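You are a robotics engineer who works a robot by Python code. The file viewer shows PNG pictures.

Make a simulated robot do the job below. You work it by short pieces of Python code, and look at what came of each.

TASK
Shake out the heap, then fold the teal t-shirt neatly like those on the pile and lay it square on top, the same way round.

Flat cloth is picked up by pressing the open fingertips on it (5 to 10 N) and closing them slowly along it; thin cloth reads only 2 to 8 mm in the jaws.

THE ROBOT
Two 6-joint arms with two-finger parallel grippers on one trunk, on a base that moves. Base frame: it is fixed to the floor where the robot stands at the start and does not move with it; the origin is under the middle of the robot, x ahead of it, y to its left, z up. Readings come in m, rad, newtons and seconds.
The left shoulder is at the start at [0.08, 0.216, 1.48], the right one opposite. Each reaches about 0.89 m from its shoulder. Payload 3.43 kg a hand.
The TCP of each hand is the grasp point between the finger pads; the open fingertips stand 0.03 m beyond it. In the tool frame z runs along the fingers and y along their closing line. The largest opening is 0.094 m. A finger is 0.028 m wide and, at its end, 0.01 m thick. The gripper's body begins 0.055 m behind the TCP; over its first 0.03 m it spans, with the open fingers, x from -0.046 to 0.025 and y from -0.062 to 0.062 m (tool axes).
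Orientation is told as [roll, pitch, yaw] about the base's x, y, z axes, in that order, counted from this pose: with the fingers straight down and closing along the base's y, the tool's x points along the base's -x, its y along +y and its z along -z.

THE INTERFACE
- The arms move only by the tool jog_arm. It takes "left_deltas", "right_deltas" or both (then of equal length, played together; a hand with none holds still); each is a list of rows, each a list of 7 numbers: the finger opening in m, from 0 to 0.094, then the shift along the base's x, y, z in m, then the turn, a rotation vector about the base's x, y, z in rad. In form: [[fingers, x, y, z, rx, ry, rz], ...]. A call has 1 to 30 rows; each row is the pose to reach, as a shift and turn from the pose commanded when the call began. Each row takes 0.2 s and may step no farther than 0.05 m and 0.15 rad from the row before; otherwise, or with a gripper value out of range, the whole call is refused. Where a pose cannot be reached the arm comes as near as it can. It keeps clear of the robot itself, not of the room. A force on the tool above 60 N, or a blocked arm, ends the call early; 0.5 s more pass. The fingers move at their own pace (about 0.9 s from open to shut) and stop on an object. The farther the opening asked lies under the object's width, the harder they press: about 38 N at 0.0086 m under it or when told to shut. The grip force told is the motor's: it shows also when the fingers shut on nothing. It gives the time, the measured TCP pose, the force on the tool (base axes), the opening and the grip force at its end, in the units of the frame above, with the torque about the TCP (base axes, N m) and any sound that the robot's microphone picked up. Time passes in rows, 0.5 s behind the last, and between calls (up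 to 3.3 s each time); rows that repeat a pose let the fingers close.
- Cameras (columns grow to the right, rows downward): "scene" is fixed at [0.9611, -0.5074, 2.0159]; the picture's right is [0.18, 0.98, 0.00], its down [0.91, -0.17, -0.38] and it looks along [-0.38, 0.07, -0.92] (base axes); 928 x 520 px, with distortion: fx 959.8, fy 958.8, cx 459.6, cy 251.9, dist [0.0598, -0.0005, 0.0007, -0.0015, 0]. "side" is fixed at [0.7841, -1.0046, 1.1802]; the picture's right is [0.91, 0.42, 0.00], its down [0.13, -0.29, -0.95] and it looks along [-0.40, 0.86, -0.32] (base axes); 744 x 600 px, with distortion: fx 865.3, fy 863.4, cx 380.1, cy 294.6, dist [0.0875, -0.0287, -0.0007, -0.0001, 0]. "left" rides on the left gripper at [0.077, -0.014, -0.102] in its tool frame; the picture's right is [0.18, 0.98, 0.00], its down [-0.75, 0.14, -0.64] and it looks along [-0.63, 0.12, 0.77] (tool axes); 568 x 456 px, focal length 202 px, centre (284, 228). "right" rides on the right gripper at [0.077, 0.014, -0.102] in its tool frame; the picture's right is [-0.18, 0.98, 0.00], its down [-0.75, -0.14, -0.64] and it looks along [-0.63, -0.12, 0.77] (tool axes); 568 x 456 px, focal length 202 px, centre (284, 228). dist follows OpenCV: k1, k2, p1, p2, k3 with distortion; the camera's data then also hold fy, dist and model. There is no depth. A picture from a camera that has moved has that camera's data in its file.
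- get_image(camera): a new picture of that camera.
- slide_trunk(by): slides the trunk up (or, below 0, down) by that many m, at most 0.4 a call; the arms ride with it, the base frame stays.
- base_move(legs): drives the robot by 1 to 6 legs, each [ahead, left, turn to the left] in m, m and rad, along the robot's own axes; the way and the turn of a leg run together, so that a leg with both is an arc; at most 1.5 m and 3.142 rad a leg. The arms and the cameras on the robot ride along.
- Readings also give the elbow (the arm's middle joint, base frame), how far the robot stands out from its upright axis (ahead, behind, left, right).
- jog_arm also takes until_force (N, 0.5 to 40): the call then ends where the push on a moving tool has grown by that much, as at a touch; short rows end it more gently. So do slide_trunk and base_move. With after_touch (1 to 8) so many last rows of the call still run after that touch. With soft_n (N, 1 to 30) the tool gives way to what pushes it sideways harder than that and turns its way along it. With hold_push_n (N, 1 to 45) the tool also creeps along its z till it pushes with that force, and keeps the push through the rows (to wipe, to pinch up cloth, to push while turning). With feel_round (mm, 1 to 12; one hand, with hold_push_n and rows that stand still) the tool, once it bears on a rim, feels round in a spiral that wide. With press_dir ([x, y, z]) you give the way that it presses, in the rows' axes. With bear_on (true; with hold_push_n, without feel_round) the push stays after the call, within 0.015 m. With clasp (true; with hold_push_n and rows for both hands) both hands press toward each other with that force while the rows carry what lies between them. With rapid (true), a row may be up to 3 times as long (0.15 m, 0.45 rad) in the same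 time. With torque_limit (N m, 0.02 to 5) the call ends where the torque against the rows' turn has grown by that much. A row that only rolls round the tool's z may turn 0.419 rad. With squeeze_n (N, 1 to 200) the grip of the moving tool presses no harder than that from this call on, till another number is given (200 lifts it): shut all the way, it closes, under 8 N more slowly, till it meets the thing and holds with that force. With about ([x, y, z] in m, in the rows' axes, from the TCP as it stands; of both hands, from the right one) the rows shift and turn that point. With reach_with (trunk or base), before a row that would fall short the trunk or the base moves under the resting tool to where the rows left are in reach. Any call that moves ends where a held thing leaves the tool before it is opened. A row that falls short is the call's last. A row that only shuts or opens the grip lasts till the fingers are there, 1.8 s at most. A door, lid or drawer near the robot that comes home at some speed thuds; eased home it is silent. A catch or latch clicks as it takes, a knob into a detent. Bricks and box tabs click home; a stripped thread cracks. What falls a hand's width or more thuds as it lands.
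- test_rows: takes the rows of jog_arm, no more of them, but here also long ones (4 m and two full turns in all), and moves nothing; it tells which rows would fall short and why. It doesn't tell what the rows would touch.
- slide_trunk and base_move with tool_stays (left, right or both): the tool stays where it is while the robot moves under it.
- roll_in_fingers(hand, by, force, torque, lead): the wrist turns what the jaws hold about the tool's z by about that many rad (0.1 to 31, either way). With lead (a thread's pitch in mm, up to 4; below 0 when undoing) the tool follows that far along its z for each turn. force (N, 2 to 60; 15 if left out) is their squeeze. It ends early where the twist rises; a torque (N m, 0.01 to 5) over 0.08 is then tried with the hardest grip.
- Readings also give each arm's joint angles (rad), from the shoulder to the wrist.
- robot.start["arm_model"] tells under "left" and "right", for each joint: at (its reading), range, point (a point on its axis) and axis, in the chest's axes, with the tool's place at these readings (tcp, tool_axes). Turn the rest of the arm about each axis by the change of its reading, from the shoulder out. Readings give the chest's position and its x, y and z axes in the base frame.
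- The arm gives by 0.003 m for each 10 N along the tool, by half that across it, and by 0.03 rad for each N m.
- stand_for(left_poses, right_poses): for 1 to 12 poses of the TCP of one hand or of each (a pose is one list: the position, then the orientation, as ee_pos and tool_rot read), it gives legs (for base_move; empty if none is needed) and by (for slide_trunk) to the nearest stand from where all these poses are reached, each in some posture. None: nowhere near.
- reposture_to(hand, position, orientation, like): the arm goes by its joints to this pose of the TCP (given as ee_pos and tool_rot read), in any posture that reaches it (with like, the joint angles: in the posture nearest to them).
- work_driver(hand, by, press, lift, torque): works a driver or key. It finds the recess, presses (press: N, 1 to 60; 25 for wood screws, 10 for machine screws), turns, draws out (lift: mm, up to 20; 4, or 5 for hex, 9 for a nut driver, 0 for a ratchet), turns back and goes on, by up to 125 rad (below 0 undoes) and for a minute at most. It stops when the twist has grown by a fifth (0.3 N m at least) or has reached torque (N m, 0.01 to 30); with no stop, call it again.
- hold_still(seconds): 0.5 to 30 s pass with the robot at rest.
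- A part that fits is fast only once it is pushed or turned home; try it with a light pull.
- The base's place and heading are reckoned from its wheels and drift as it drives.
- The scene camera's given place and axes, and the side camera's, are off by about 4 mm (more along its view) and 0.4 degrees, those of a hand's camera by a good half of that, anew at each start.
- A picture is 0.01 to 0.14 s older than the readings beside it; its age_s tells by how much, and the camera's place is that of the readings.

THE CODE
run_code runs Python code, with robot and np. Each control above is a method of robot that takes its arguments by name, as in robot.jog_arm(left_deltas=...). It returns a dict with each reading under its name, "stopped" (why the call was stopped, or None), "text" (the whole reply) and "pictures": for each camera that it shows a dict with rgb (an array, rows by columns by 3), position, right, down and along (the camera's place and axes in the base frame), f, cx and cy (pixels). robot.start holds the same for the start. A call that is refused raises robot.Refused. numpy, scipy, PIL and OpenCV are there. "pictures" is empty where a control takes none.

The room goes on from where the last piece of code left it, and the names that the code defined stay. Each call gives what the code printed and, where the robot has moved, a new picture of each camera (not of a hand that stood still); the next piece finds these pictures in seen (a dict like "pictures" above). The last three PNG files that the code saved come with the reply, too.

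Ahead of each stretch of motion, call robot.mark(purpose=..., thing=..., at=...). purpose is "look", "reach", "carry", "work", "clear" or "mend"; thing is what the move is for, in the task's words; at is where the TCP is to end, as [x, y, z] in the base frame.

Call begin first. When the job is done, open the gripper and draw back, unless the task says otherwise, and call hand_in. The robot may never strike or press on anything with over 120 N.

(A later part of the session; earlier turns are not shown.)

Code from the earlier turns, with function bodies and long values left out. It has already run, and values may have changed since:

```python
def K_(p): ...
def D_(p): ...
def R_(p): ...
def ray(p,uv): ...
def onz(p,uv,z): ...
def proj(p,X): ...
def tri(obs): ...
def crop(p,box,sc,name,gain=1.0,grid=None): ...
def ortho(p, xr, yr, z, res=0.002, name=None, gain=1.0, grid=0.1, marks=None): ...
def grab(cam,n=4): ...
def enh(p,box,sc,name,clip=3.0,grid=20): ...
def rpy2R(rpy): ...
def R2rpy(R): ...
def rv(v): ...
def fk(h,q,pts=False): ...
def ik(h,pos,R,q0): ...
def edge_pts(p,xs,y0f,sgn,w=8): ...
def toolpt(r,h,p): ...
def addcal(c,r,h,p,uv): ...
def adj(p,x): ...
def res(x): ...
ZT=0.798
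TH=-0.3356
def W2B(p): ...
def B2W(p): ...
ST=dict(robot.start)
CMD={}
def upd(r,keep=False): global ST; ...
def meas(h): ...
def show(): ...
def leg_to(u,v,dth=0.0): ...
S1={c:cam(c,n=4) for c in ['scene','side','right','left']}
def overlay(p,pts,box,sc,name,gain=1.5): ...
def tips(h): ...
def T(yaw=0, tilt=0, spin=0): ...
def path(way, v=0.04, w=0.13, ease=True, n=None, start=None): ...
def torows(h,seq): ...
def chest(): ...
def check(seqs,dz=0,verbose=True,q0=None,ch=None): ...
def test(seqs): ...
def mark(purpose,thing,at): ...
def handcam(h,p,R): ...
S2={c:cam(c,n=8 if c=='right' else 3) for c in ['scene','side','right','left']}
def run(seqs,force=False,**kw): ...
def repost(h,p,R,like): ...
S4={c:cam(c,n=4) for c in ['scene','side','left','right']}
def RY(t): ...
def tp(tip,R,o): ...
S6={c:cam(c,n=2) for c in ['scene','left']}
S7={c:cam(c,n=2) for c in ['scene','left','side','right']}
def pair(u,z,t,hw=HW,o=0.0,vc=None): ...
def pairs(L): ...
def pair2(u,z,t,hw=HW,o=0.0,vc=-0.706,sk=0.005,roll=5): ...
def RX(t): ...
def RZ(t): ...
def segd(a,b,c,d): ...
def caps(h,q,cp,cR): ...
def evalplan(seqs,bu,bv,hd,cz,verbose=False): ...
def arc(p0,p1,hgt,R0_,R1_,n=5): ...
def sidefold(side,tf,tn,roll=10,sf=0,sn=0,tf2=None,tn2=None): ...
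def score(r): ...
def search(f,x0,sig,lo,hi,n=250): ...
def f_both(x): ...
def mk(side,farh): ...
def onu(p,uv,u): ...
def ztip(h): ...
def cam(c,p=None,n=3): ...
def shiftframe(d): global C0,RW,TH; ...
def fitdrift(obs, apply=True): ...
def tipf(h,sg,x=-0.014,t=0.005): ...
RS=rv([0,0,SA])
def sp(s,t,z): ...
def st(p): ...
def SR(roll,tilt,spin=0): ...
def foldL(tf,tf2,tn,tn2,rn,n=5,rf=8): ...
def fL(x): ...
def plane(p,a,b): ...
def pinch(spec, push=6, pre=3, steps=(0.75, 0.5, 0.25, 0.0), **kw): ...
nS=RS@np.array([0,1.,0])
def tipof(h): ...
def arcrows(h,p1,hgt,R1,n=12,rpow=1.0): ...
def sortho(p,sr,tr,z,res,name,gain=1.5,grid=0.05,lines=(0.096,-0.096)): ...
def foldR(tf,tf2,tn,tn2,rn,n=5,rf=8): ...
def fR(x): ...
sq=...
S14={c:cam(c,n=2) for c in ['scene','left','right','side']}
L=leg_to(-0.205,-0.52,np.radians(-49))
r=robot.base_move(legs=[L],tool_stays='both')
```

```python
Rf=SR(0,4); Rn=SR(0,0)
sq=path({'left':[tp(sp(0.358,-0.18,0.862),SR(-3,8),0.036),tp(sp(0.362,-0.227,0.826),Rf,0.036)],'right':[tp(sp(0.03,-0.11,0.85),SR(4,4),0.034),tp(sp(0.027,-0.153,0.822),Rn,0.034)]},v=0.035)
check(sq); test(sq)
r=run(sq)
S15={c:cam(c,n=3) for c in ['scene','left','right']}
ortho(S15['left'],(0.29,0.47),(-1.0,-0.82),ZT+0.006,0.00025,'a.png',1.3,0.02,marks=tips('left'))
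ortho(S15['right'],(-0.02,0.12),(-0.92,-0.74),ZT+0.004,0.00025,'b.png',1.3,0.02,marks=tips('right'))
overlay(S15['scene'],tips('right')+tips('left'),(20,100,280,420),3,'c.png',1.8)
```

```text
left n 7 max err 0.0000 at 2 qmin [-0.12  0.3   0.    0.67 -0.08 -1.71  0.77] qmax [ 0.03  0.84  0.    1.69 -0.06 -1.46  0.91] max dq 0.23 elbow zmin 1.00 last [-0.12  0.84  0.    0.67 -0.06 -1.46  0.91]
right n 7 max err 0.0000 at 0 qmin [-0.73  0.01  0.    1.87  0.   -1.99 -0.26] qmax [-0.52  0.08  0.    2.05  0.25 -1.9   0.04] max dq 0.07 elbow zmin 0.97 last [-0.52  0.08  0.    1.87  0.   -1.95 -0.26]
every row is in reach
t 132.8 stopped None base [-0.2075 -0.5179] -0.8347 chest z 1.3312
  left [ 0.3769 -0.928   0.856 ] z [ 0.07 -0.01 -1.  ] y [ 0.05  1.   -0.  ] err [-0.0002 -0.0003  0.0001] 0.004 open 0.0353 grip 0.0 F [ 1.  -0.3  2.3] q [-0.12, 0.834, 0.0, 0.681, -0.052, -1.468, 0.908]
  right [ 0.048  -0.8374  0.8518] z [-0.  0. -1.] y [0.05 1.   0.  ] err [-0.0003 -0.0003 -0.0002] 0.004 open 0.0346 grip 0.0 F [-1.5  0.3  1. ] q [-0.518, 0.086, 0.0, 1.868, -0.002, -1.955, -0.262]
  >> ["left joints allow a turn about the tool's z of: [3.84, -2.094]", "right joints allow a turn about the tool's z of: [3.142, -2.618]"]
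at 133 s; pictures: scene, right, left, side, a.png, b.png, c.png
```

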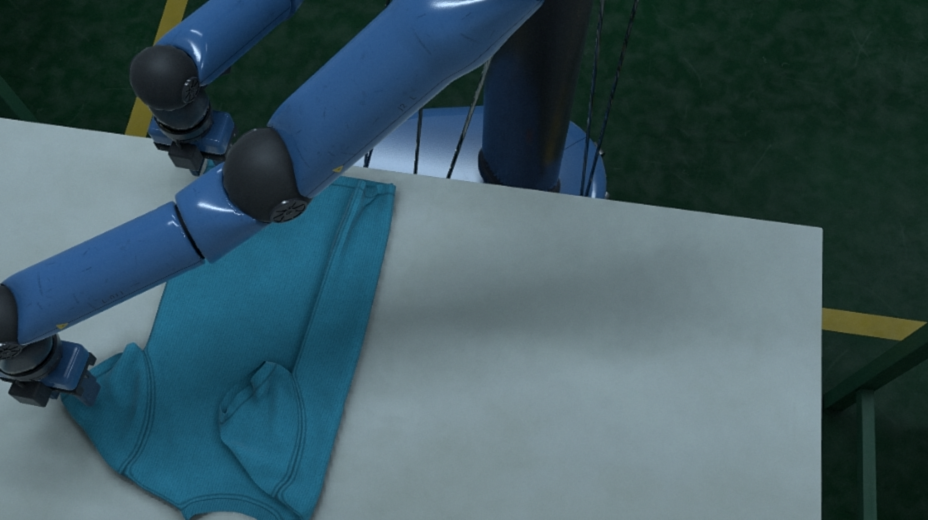

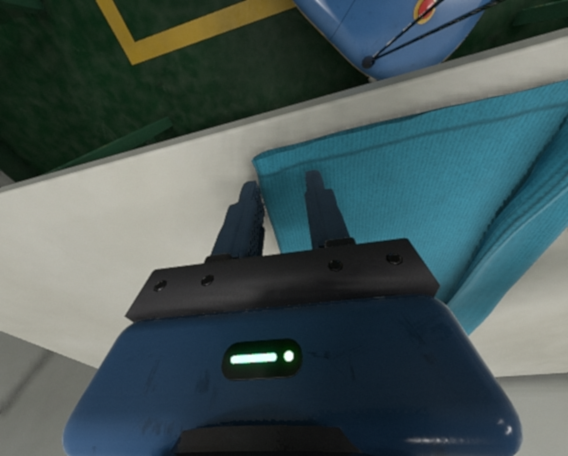

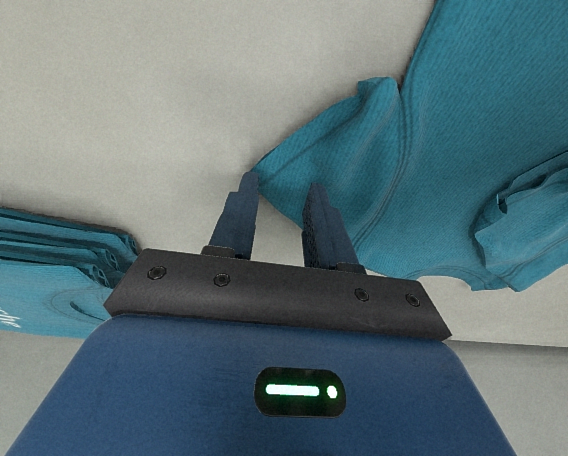

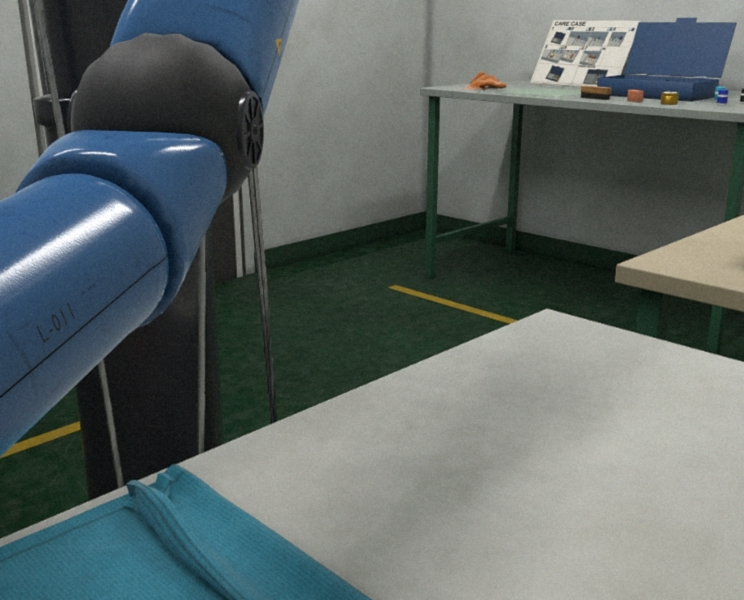

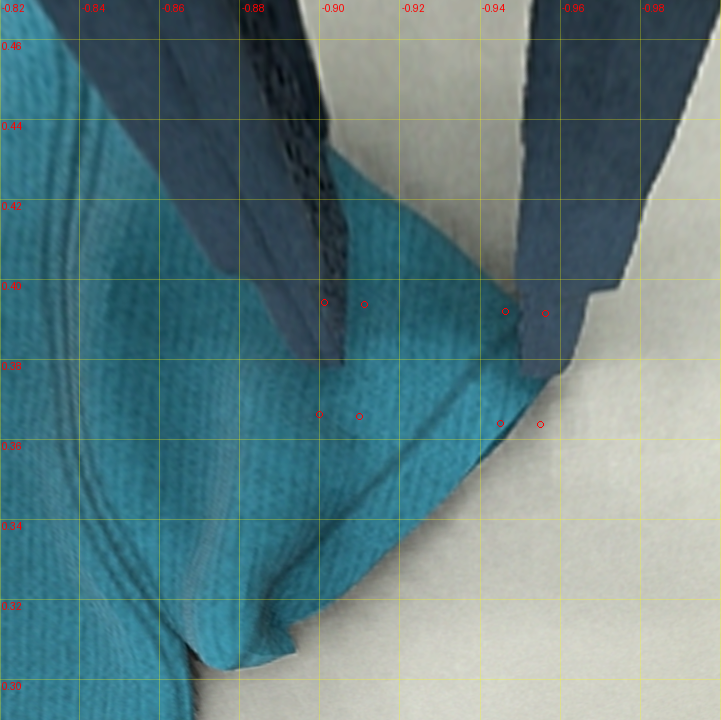

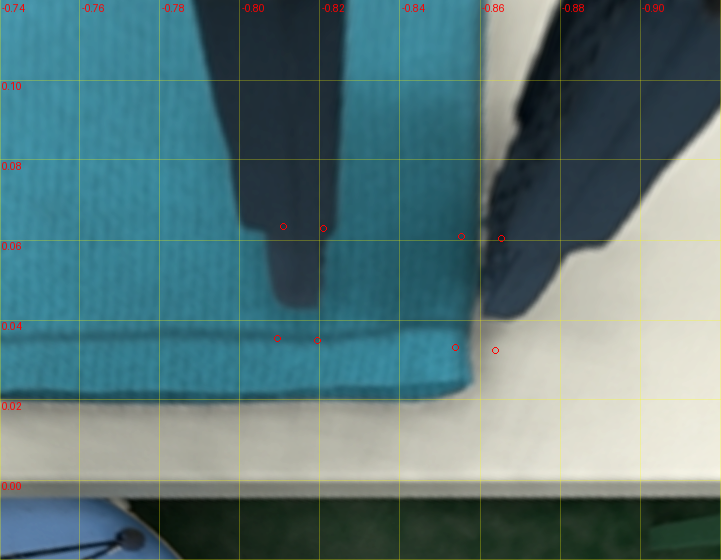

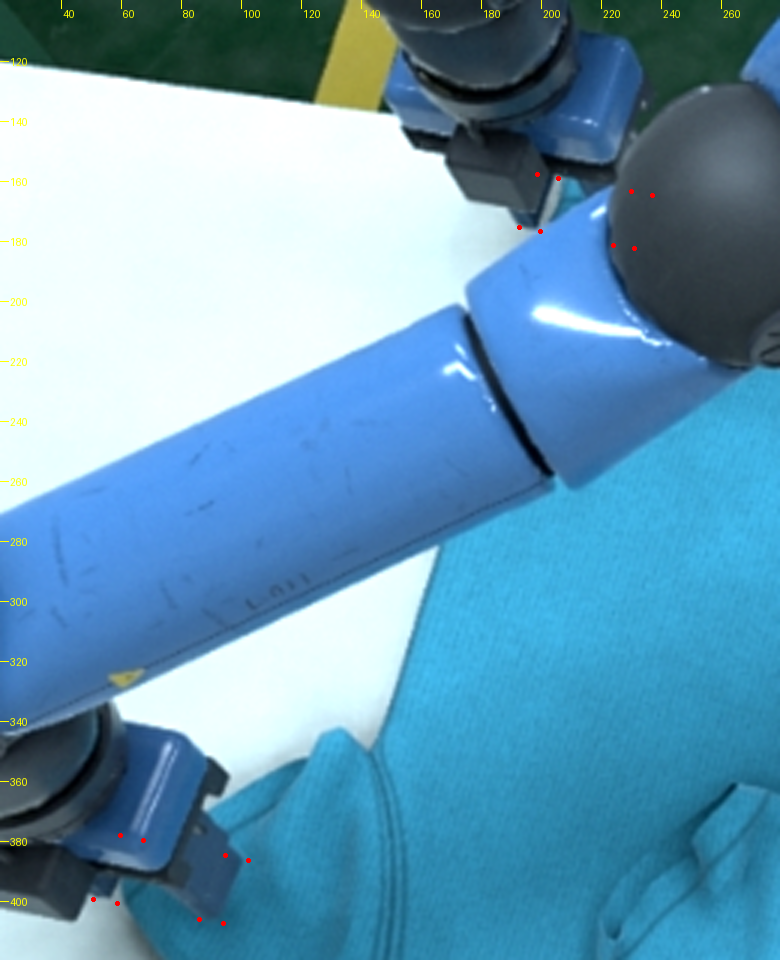

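```python
sq=path({'left':[tp(sp(0.363,-0.228,0.806),Rf,0.036)],'right':[tp(sp(0.024,-0.1515,0.805),Rn,0.031)]},v=0.012)
r=run(sq,quiet=True)
r=pinch({'left':nS,'right':nS},steps=(0.7,0.4,0.0))
print(st(tipof('left')),st(tipof('right')))
assert ST['left_opening']>0.002 and ST['right_opening']>0.002
enh(cam('left',n=1),(200,90,380,240),3,'b.png',2.0); enh(cam('right',n=1),(200,110,380,260),3,'c.png',2.0)
sq={'left':arcrows('left',sp(0.363,0.008,0.824),0.098,SR(-8,8),13),'right':arcrows('right',sp(0.024,-0.061,0.815),0.034,SR(-24,12),13)}
sq={h:[(CMD[h][0],CMD[h][1],0.0)]+sq[h] for h in sq}
check(sq); test(sq)
mark('work','teal t-shirt: fold the right side in',sq['left'][-1][0])
r=run(sq)
S16={c:cam(c,n=2) for c in ['scene','left','right','side']}
sortho(S16['scene'],(-0.04,0.5),(-0.3,0.3),ZT+0.008,0.0007,'a.png')
```

```text
t 136.1 stopped None base [-0.2075 -0.5179] -0.8347 chest z 1.3313
  left [ 0.3786 -0.9142  0.8333] z [ 0.07 -0.01 -1.  ] y [ 0.05  1.   -0.  ] err [0. 0. 0.] 0.0 open 0.0034 grip 5.1 F [ 0.3 -0.1  6.5] q [-0.103, 0.803, 0.0, 0.665, -0.052, -1.421, 0.894]
  right [ 0.0461 -0.8225  0.8326] z [ 0. -0. -1.] y [ 0.05  1.   -0.  ] err [0. 0. 0.] 0.0 open 0.0038 grip 38.1 F [-0.7 -2.8  5.5] q [-0.555, 0.054, 0.0, 1.841, -0.002, -1.89, -0.225]
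  >> ["left joints allow a turn about the tool's z of: [3.84, -2.094]", "right joints allow a turn about the tool's z of: [3.142, -2.793]"]
[ 0.3629 -0.2136  0.8034] [ 0.0242 -0.1386  0.8026]
left n 14 max err 0.0000 at 0 qmin [-0.1   0.2   0.    0.66 -0.05 -1.95  0.55] qmax [ 0.26  0.81  0.    1.77  0.05 -1.42  0.9 ] max dq 0.16 elbow zmin 0.98 last [ 0.26  0.2   0.    1.71  0.05 -1.72  0.55]
right n 14 max err 0.0000 at 7 qmin [-1.05 -0.08  0.    1.84 -0.46 -1.91 -0.22] qmax [-0.55  0.05  0.    2.03 -0.   -1.74  0.12] max dq 0.06 elbow zmin 0.97 last [-1.05 -0.08  0.    1.94 -0.46 -1.74  0.12]
right hand would fall short: row 14 (row 14: the arm would meet the robot's body; short by 0.003 m and 0.017 rad; no clear posture reaches the last pose from here; it does with the base 0.0 m ahead and 0.1 to the left; it does with the tool turned by [0.244, 0.105, -0.035] rad about the base axes; with reach_with the robot looks for a place from which the rows are in reach)
t 139.6 stopped None base [-0.2075 -0.5179] -0.8347 chest z 1.3313
  left [ 0.3889 -0.6877  0.8505] z [ 0.13 -0.14 -0.98] y [ 0.05  0.99 -0.13] err [ 0.0009  0.0011 -0.0029] 0.009 open 0.0034 grip 5.3 F [ 2.9 -0.8  0.5] q [0.258, 0.199, 0.0, 1.703, 0.047, -1.719, 0.541]
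  right [ 0.0446 -0.7333  0.8428] z [ 0.18 -0.4  -0.9 ] y [ 0.04  0.92 -0.4 ] err [ 0.0004 -0.0004  0.001 ] 0.016 open 0.0038 grip 38.0 F [-0.9 -0.2  1.4] q [-1.047, -0.072, 0.0, 1.95, -0.447, -1.758, 0.106]
  >> ["right hand out of reach, approached as far as the arm can: row 14 (row 14: the arm would meet the robot's body; short by 0.003 m and 0.017 rad)", "left joints allow a turn about the tool's z of: [3.491, -2.443]", "right joints allow a turn about the tool's z of: [2.793, -2.967]"]
at 140 s; pictures: scene, right, left, side, b.png, c.png, a.png
```

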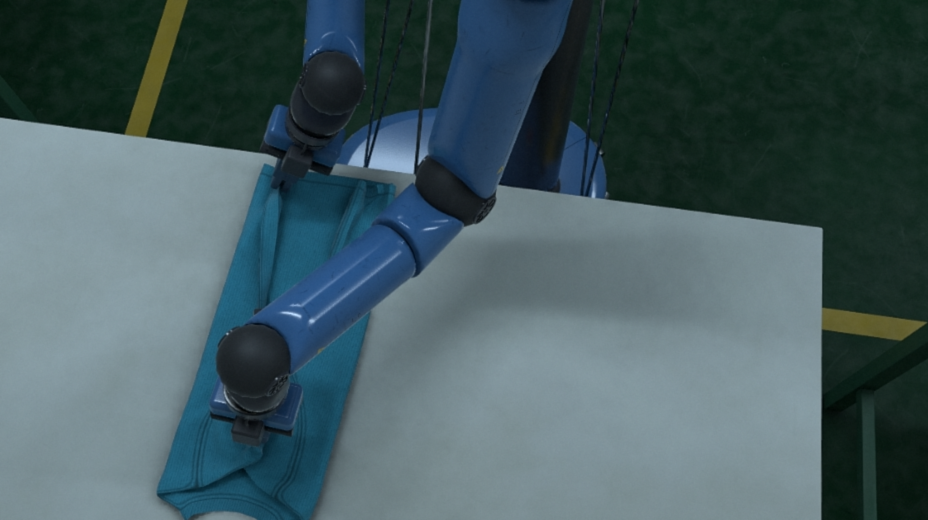

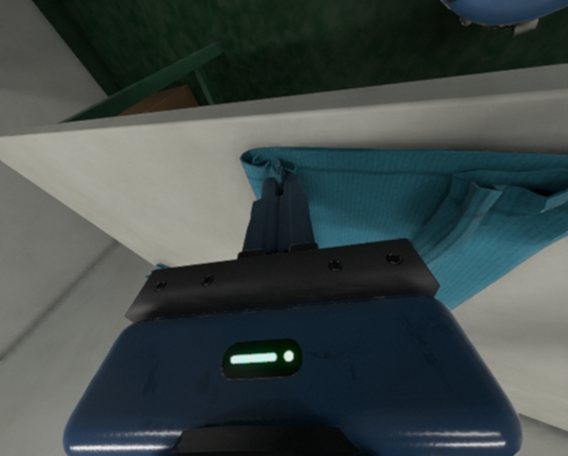

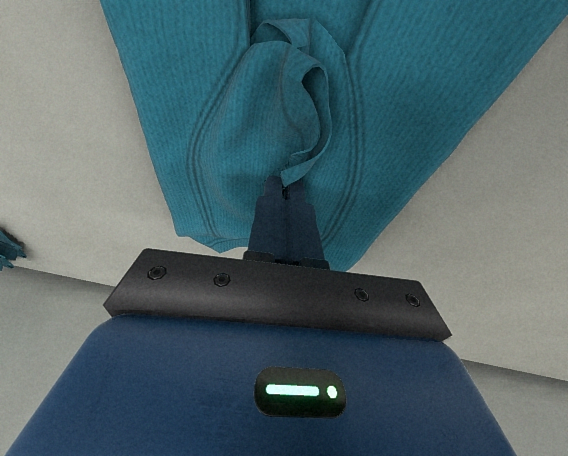

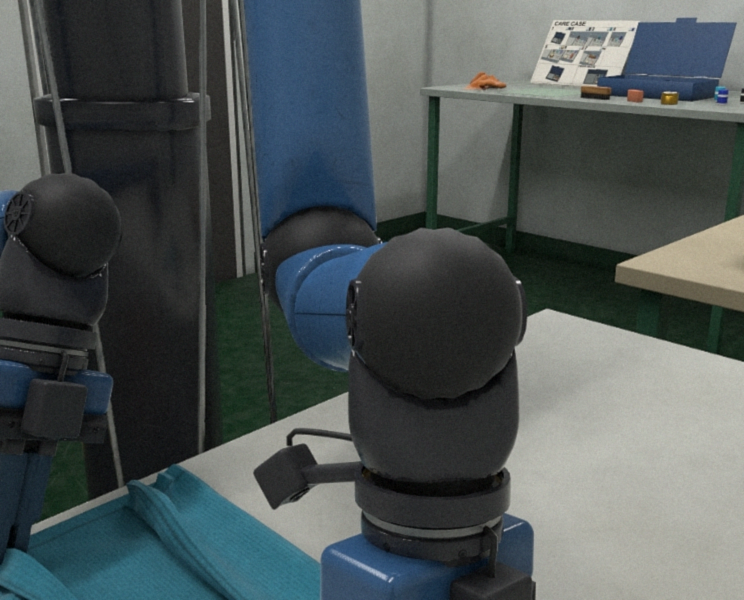

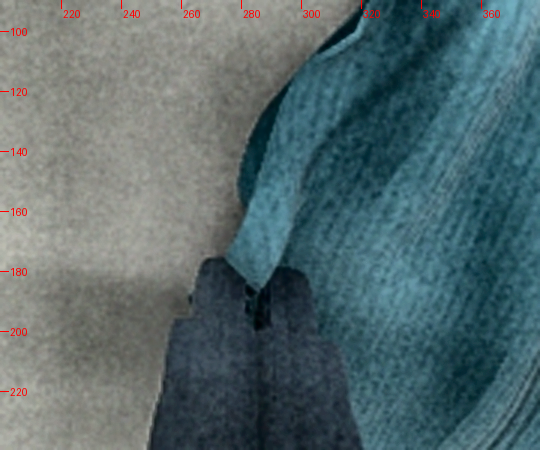

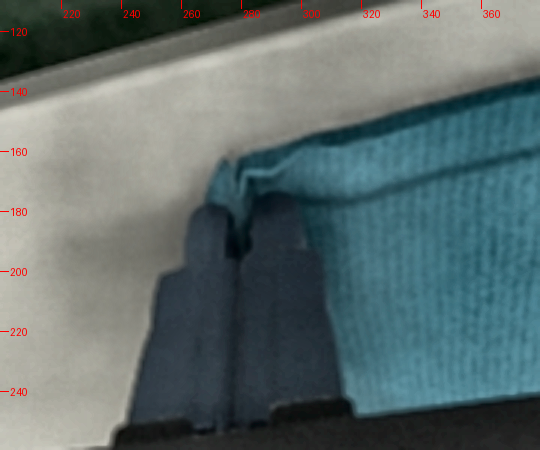

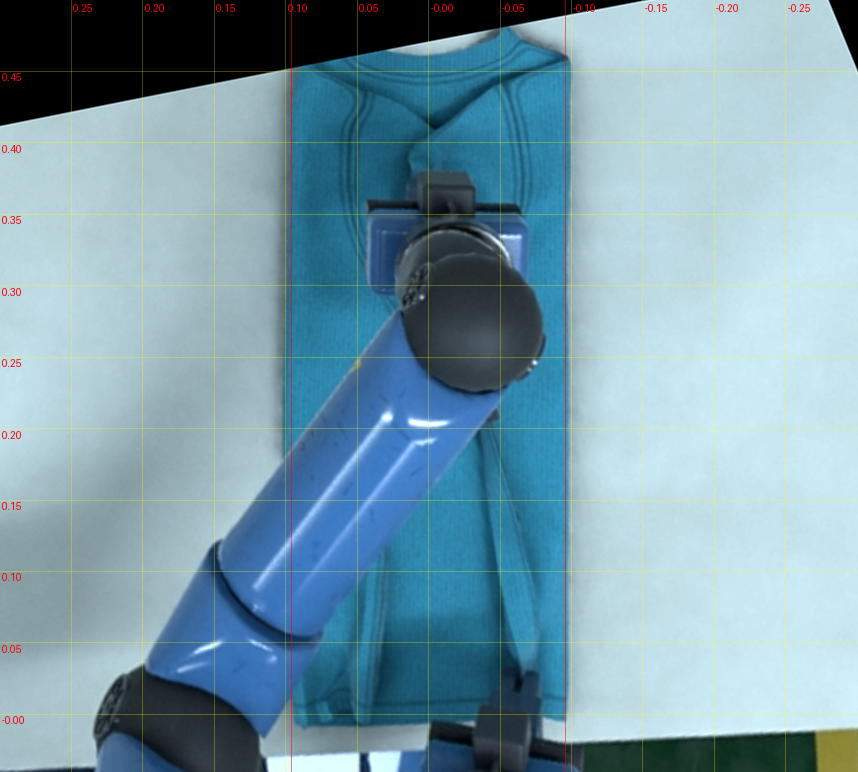

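```python
CMD['right']=(meas('right')[0],meas('right')[1],0.0)
pl,Rl,_=CMD['left']; pr,Rr,_=CMD['right']
s2=path({'left':[tp(sp(0.363,0.016,0.822),SR(-5,8),0.022),tp(sp(0.363,0.066,0.817),SR(8,8),0.024),tp(sp(0.35,0.08,0.865),SR(8,14),0.024)],
         'right':[tp(sp(0.024,-0.056,0.814),SR(-17,9),0.017),tp(sp(0.024,-0.012,0.812),SR(2,5),0.018),tp(sp(0.03,-0.005,0.85),SR(5,10),0.018)]},v=0.014)
sq={'left':[(pl,Rl,0.02)]+[(p,R,max(o,0.02)) for p,R,o in s2['left']],'right':[(pr,Rr,0.016)]+[(p,R,max(o,0.016)) for p,R,o in s2['right']]}
check(sq); test(sq)
mark('clear','teal t-shirt',sq['left'][-1][0])
r=run(sq)
S17={c:cam(c,n=2) for c in ['scene','left','right','side']}
sortho(S17['scene'],(-0.04,0.5),(-0.3,0.3),ZT+0.008,0.0007,'a.png')
```

```text
left n 11 max err 0.0000 at 0 qmin [ 0.22  0.13  0.    1.68 -0.26 -1.9   0.44] qmax [ 0.26  0.2   0.    1.92  0.05 -1.72  0.55] max dq 0.06 elbow zmin 0.98 last [ 0.22  0.13  0.    1.92 -0.26 -1.9   0.44]
right n 11 max err 0.0000 at 2 qmin [-1.05 -0.07  0.    1.95 -0.45 -1.86  0.09] qmax [-0.87 -0.02  0.    2.07  0.07 -1.76  0.13] max dq 0.11 elbow zmin 0.97 last [-0.87 -0.03  0.    2.07  0.07 -1.86  0.13]
every row is in reach
t 142.4 stopped None base [-0.2075 -0.5179] -0.8347 chest z 1.3312
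  left [ 0.376  -0.6236  0.8913] z [ 0.25  0.13 -0.96] y [0.05 0.99 0.14] err [ 0.0009  0.0007 -0.0025] 0.004 open 0.0236 grip 0.0 F [ 1.2 -0.8  2.2] q [0.227, 0.131, 0.0, 1.911, -0.26, -1.895, 0.436]
  right [ 0.0528 -0.6922  0.879 ] z [ 0.18  0.08 -0.98] y [0.05 0.99 0.09] err [-0.0006 -0.0004 -0.0004] 0.004 open 0.0186 grip 0.0 F [-1.  -0.5 -0.3] q [-0.871, -0.028, 0.0, 2.073, 0.075, -1.864, 0.124]
  >> ["left joints allow a turn about the tool's z of: [3.316, -2.443]", "right joints allow a turn about the tool's z of: [2.793, -3.142]"]
at 142 s; pictures: scene, right, left, side, a.png
```

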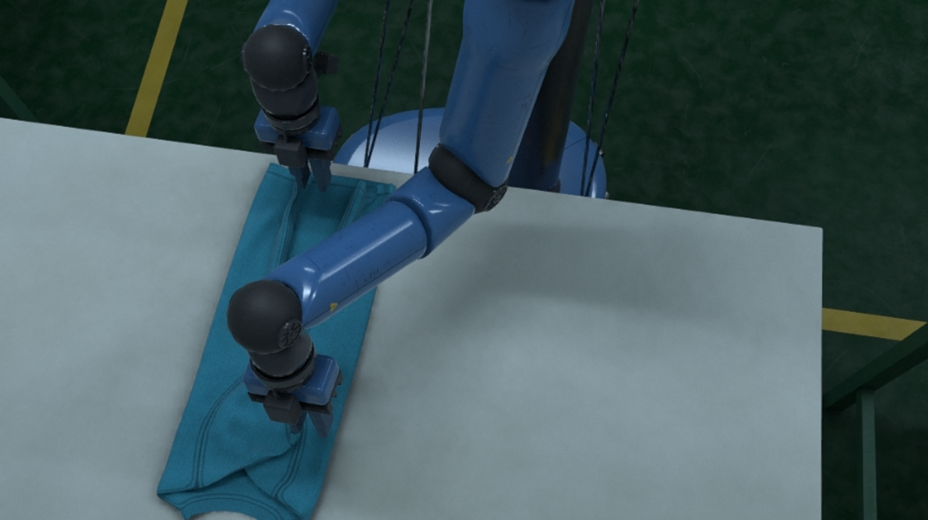

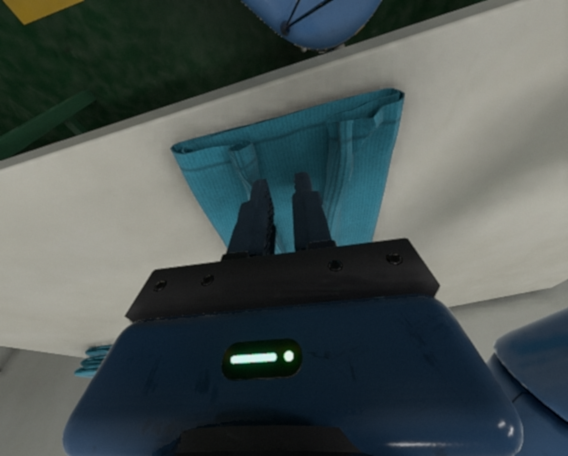

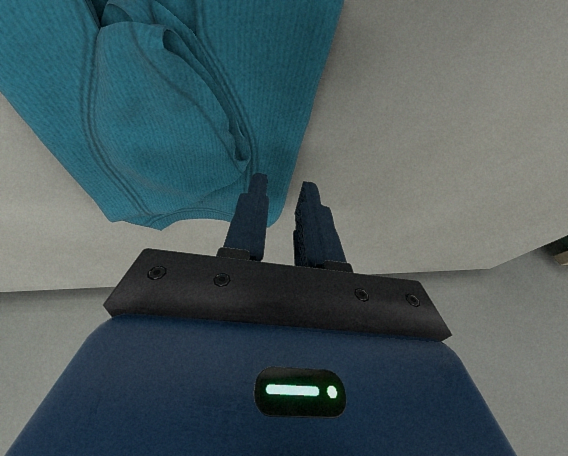

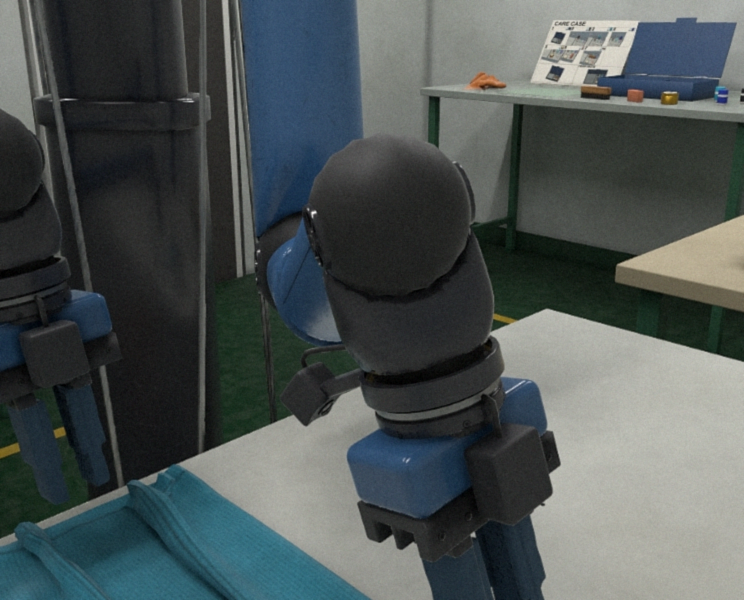

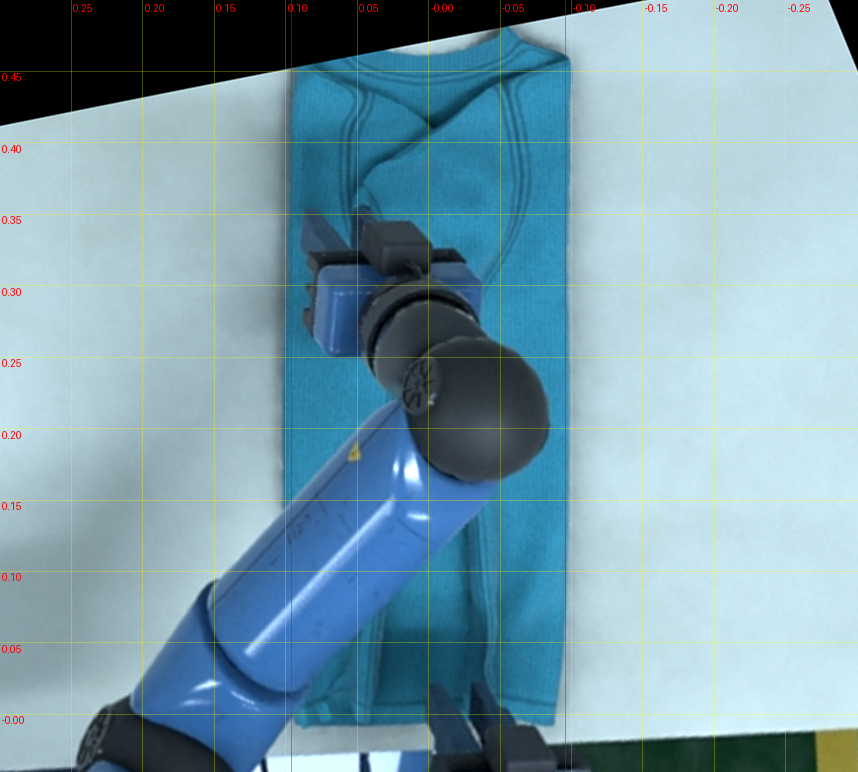

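```python
print('sign',tri([(S4['left'],(347,248)),(S6['left'],(385,266))]))
print('sign',tri([(S4['left'],(525,296)),(S7['left'],(414,167))]),tri([(S4['left'],(514,346)),(S7['left'],(453,184))]))
print('right wall foot',onz(S1['right'],[(0,83),(70,160),(10,2)],0.0))
print('leg',onz(S1['right'],[(215,113)],0.0),onz(S16['right'],[(217,46)],0.0))
enh(S15['left'],(0,195,150,345),7,'a.png',2.0,10); enh(S14['left'],(0,115,130,255),7,'b.png',2.0,10)
crop(S1['right'],(0,0,330,330),3,'c.png',1.8,20)
```

```text
sign (array([ 0.7253, -0.9244,  1.4089]), [0.0258, 0.0258])
sign (array([ 0.7649, -0.5067,  1.4239]), [0.0033, 0.0033]) (array([ 0.7466, -0.5033,  1.5158]), [0.0006, 0.0006])
right wall foot [[-0.2109 -2.2632  0.    ]
 [ 0.1479 -2.2508  0.    ]
 [-0.4065 -1.9671  0.    ]]
leg [[ 0.0709 -1.3611  0.    ]] [[ 0.0502 -1.3658  0.    ]]
at 142 s; pictures: a.png, b.png, c.png
```

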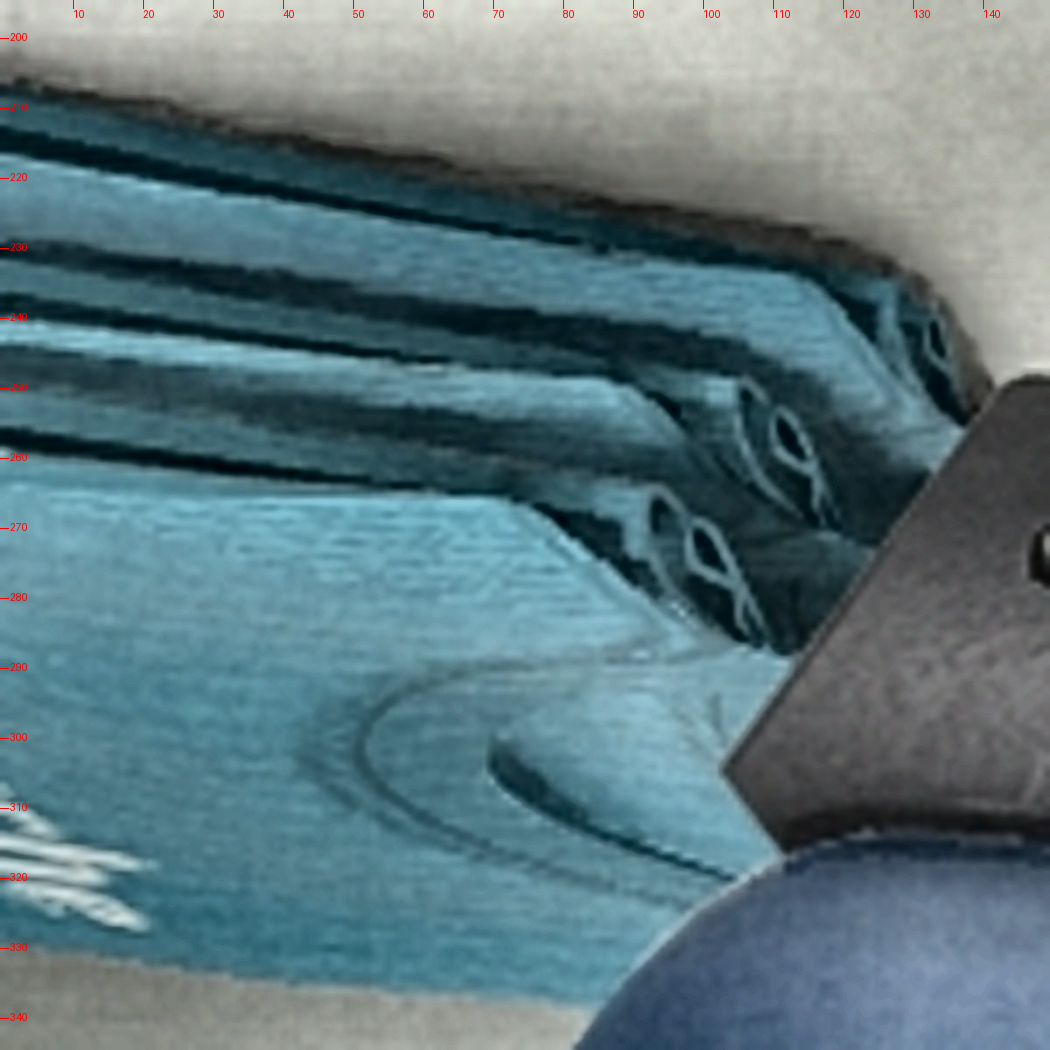

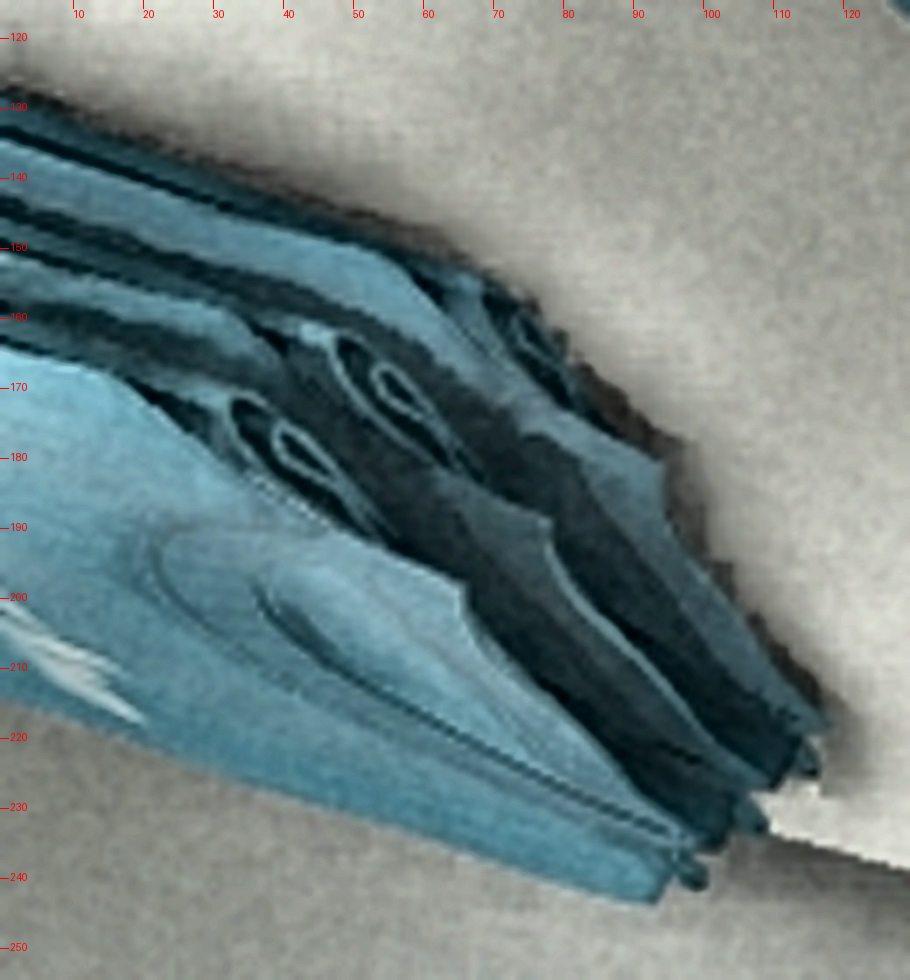

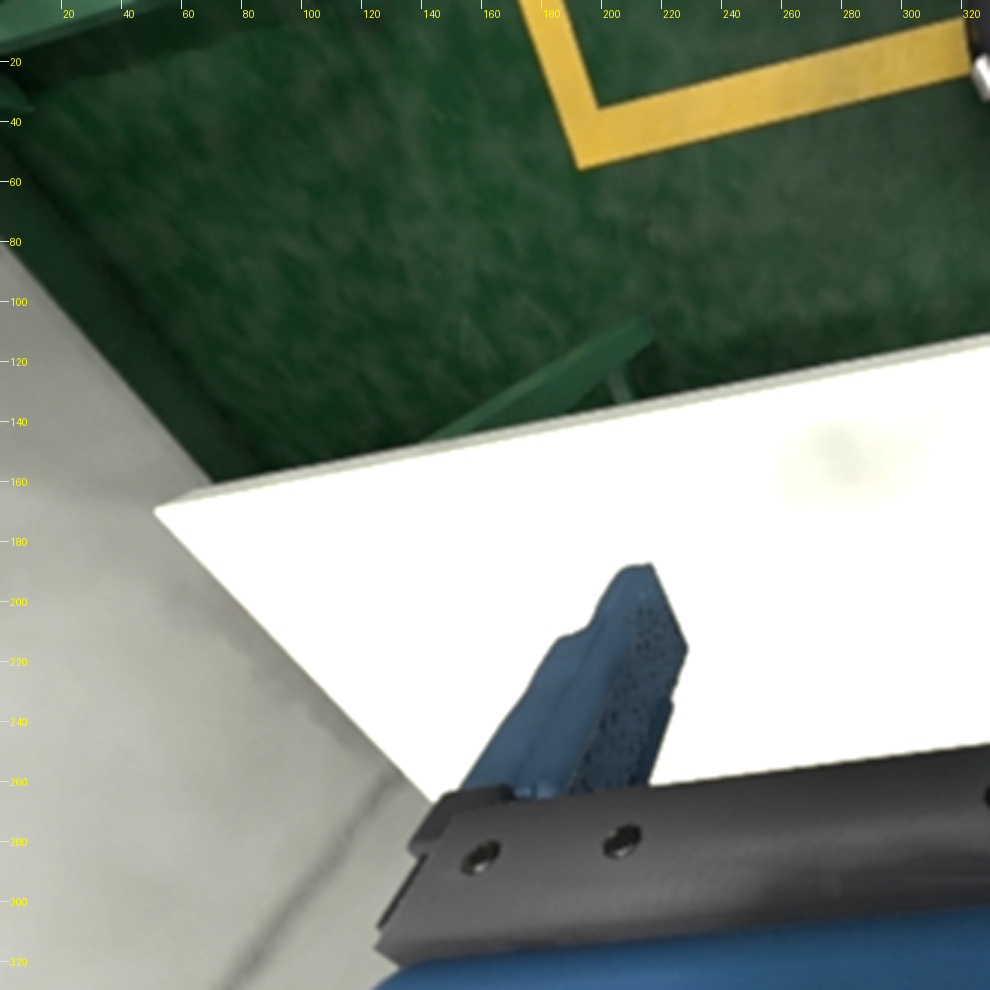

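```python
print('corner',tri([(S2['right'],(332,133)),(S14['left'],(14,167)),(S15['left'],(74,266))]))
print('collar low',tri([(S2['right'],(320.5,181)),(S14['left'],(21,194)),(S15['left'],(51,301))]))
print('collar tip',tri([(S2['right'],(353.5,144.5)),(S14['left'],(65,198))]))
print('e',tri([(S2['right'],(307.5,212)),(S14['left'],(19,217)),(S15['left'],(20,327))]))
print('far corner',onz(S14['left'],[(93,243.5),(0,213)],0.848), 'hem corner',tri([(S14['left'],(33,172)),(S15['left'],(93,264))]))
PY=-101.5; PN=np.array([0.562,-1.108,0.]); RP=RZ(PY)   # packet axes on the pile: x toward the fold end, y toward the wall
def pp(a,b,z): return PN+RP@np.array([a,b,0.])+[0,0,z]
def GR(h,yaw,pitch):
    # side grasp in packet axes: fingers along +x turned by yaw, pitched down, jaws closing upright, camera on the outer side
    return RZ(yaw)@RY(90-pitch)@T(-90 if h=='left' else 90,0)
def placeseq(yl,pl,yr,pr,hang,n=4,a0=0.15,h0=0.19):
    out={'left':[],'right':[]}
    for s in np.linspace(0,1,n):
        ang=np.pi/2*s; a=0.03+a0*(1-np.sin(ang)); z=0.868+h0*np.cos(ang); Hh=RY(-hang*(1-s))
        out['left'].append(tp(pp(a,0.066,z),RP@Hh@GR('left',yl,pl),0)); out['right'].append(tp(pp(a-0.005,-0.062,z),RP@Hh@GR('right',yr,pr),0))
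    return out
QN={'left':[0,.8,0,1.0,0,-1.2,-1.5],'right':[0,.8,0,1.0,0,-1.2,-1.5]}
def fP(x):
    r=evalplan(placeseq(*x[4:9]),*x[:4]); leg=np.hypot(x[0]-0.05,x[1]+1.355)-0.41
    return min(score(r),0.03,leg+0.03)-0.0003*x[6]-0.0002*abs(x[4])-0.0002*(abs(x[5]-35)+abs(x[7]-35))+0.0001*x[8],[r]
for x0 in ([-0.2,-0.98,-30,1.2,20,35,70,35,25],[-0.2,-0.92,-35,1.25,30,45,60,45,20],[-0.2,-1.0,-20,1.22,40,35,70,35,20]):
    print(search(fP,x0,[.01,.03,6,.03,8,6,8,6,6],[-.4,-1.1,-90,1.12,-20,25,0,25,0],[-.195,-.6,20,1.45,70,60,95,60,45],350))
```

```text
corner (array([ 0.4551, -1.0985,  0.8552]), [0.0018, 0.0037, 0.003])
collar low (array([ 0.5276, -1.1623,  0.8549]), [0.0039, 0.0072, 0.0048])
collar tip (array([ 0.5034, -1.0843,  0.8495]), [0.0, 0.0])
e (array([ 0.597 , -1.2344,  0.8604]), [0.0027, 0.0018, 0.0045])
far corner [[ 0.669  -1.1597  0.848 ]
 [ 0.6367 -1.3302  0.848 ]] hem corner (array([ 0.4551, -1.0817,  0.8525]), [0.0001, 0.0001])
(array([ -0.198,  -0.95 , -41.938,   1.128,  18.847,  32.391,  69.016,  41.102,  37.797]), np.float64(0.008), [[0.0, 0.07, 0.044, 0.126, 0.057]])
(array([ -0.195,  -0.953, -42.697,   1.123,  11.824,  26.755,  65.532,  38.426,  33.851]), np.float64(0.009), [[0.0, 0.09, 0.04, 0.12, 0.047]])
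(array([ -0.195,  -0.984, -22.183,   1.226,  25.937,  34.848,  77.624,  29.32 ,  13.281]), np.float64(0.002), [[0.0, 0.06, 0.042, 0.108, 0.052]])
at 142 s; pictures: none, as the robot has not moved
```

```python
def HR(h,t,roll=0): return RS@RY(t)@T(-90 if h=='left' else 90,roll)
def two(s,z,t,hw=0.084,o=0.0,tc=0.0,roll=0): return {'left':tp(sp(s,tc+hw,z),HR('left',t,roll),o),'right':tp(sp(s,tc-hw,z),HR('right',t,roll),o)}
QN={'left':[0,.5,0,1.3,0,-1.5,-1.5],'right':[0,.5,0,1.3,0,-1.5,-1.5]}
def fD(x):
    r1=evalplan(pairs([two(0.065,0.83,x[3]+4),two(0.065,0.805,x[3]),two(-0.003,0.805,x[3]),two(-0.003,0.83,x[3]+6)]),x[0],-0.69,-3,x[1])
    r2=evalplan(pairs([two(0.384,0.83,-3),two(0.384,0.803,-6)]),x[0],-0.69,-3,x[2])
    return min(score(r1),score(r2),0.025)-0.0004*abs(x[3])-0.05*abs(x[1]-x[2])-0.03*abs(x[1]-1.331),[r1,r2]
print(search(fD,[-0.24,1.33,1.27,8],[.02,.02,.02,4],[-.45,1.15,1.12,0],[-.195,1.45,1.45,25],200))
def fP(x):
    r=evalplan(placeseq(*x[4:9]),*x[:4]); leg=np.hypot(x[0]-0.05,x[1]+1.355)-0.41
    return min(score(r),0.03,leg+0.03)-0.0003*x[6]-0.0002*abs(x[4])-0.0003*(abs(x[5]-20)+abs(x[7]-20))+0.0001*x[8],[r]
for x0 in ([-0.196,-0.95,-42,1.13,15,25,66,30,35],[-0.196,-0.98,-28,1.2,22,25,72,25,25]):
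    print(search(fP,x0,[.01,.03,6,.03,8,6,8,6,6],[-.4,-1.1,-90,1.12,-20,15,0,15,0],[-.195,-.6,20,1.45,70,60,95,60,45],350))
```

```text
(array([-0.213,  1.331,  1.332,  0.   ]), np.float64(0.025), [[0.0, 0.08, 0.068, 0.053, 0.077], [0.0, 0.12, 0.068, 0.212, 0.07]])
(array([ -0.204,  -0.909, -48.723,   1.12 ,  17.157,  20.366,  71.7  ,  21.463,  45.   ]), np.float64(0.009), [[0.0, 0.1, 0.041, 0.098, 0.034]])
(array([ -0.196,  -0.987, -30.063,   1.148,  23.073,  19.954,  77.091,  20.536,  31.692]), np.float64(0.005), [[0.0, 0.08, 0.04, 0.095, 0.033]])
at 142 s; pictures: none, as the robot has not moved
```

```python
def basepose(): return B2W(np.r_[ST['robot x, y, heading'][:2],0]), ST['robot x, y, heading'][2]-TH
def ride(pose,bu,bv,hd,dz=0):
    # the pose to take now so that the hand is at `pose` once the base stands at (bu,bv,hd)
    b,th=basepose(); M=rv([0,0,th-np.radians(hd)]); p,R,o=pose
    return (b+M@(p-[bu,bv,dz]),M@R,o)
D=(-0.22,-0.69,-3)
tg=two(0.075,0.85,8,o=0.012)
sq=path({h:[ride(tg[h],*D)] for h in tg}); print(sq['left'][-1][0],sq['right'][-1][0])
check(sq); test(sq)
mark('reach','hem end of the teal t-shirt',tg['left'][0])
r=run(sq)
r=robot.base_move(legs=[leg_to(D[0],D[1],np.radians(D[2]))]); upd(r); show()
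S18={c:cam(c,n=3) for c in ['scene','left','right','side']}
sortho(S18['scene'],(-0.04,0.5),(-0.2,0.2),ZT+0.008,0.0006,'a.png')
overlay(S18['scene'],tips('right')+tips('left'),(220,130,420,240),5,'b.png',1.8)
overlay(S18['side'],tips('right')+tips('left'),(0,330,330,600),3,'c.png',1.5)
```

```text
[ 0.0838 -0.6842  0.8797] [-0.0404 -0.7973  0.8797]
left n 20 max err 0.0000 at 17 qmin [-0.51 -0.27  0.    1.94 -0.26 -1.92 -1.09] qmax [ 0.21  0.11  0.    2.31 -0.07 -1.87  0.38] max dq 0.1 elbow zmin 0.97 last [-0.51 -0.27  0.    2.31 -0.07 -1.92 -1.09]
right n 20 max err 0.0000 at 4 qmin [-0.87 -0.22  0.    2.08 -0.09 -1.95 -0.99] qmax [-0.61 -0.03  0.    2.27  0.07 -1.87  0.1 ] max dq 0.06 elbow zmin 0.97 last [-0.61 -0.22  0.    2.27 -0.09 -1.93 -0.99]
every row is in reach
t 146.8 stopped None base [-0.2075 -0.5179] -0.8347 chest z 1.3312
  left [ 0.0846 -0.6834  0.8767] z [ 0.1  -0.1  -0.99] y [ 0.66 -0.73  0.14] err [ 0.0008  0.0009 -0.003 ] 0.005 open 0.0114 grip 0.1 F [ 0.6 -1.4  0.6] q [-0.506, -0.276, 0.0, 2.306, -0.077, -1.904, -1.098]
  right [-0.0402 -0.7976  0.8794] z [ 0.09 -0.1  -0.99] y [-0.67  0.73 -0.14] err [ 0.0002 -0.0003 -0.0003] 0.004 open 0.0129 grip 0.0 F [-1.4  1.6 -0.2] q [-0.614, -0.218, 0.0, 2.267, -0.086, -1.937, -0.991]
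  >> ["left joints allow a turn about the tool's z of: [1.92, -4.014]", "right joints allow a turn about the tool's z of: [3.84, -1.92]"]
t 149.4 stopped None base [-0.2151 -0.6917] -0.0477 chest z 1.3312
  left [ 0.1048 -0.6039  0.8767] z [ 0.14 -0.   -0.99] y [ 0.99 -0.05  0.14] err [0. 0. 0.] 0.0 open 0.0114 grip 0.1 F [1.7 1.6 0.3] q [-0.504, -0.276, 0.0, 2.306, -0.077, -1.904, -1.096]
  right [ 0.097 -0.773  0.88 ] z [ 0.14 -0.01 -0.99] y [-0.99  0.05 -0.14] err [0. 0. 0.] 0.0 open 0.0129 grip 0.0 F [-1.2 -1.1  2.1] q [-0.614, -0.218, 0.0, 2.269, -0.086, -1.939, -0.99]
at 149 s; pictures: scene, right, left, side, a.png, b.png, c.png
```

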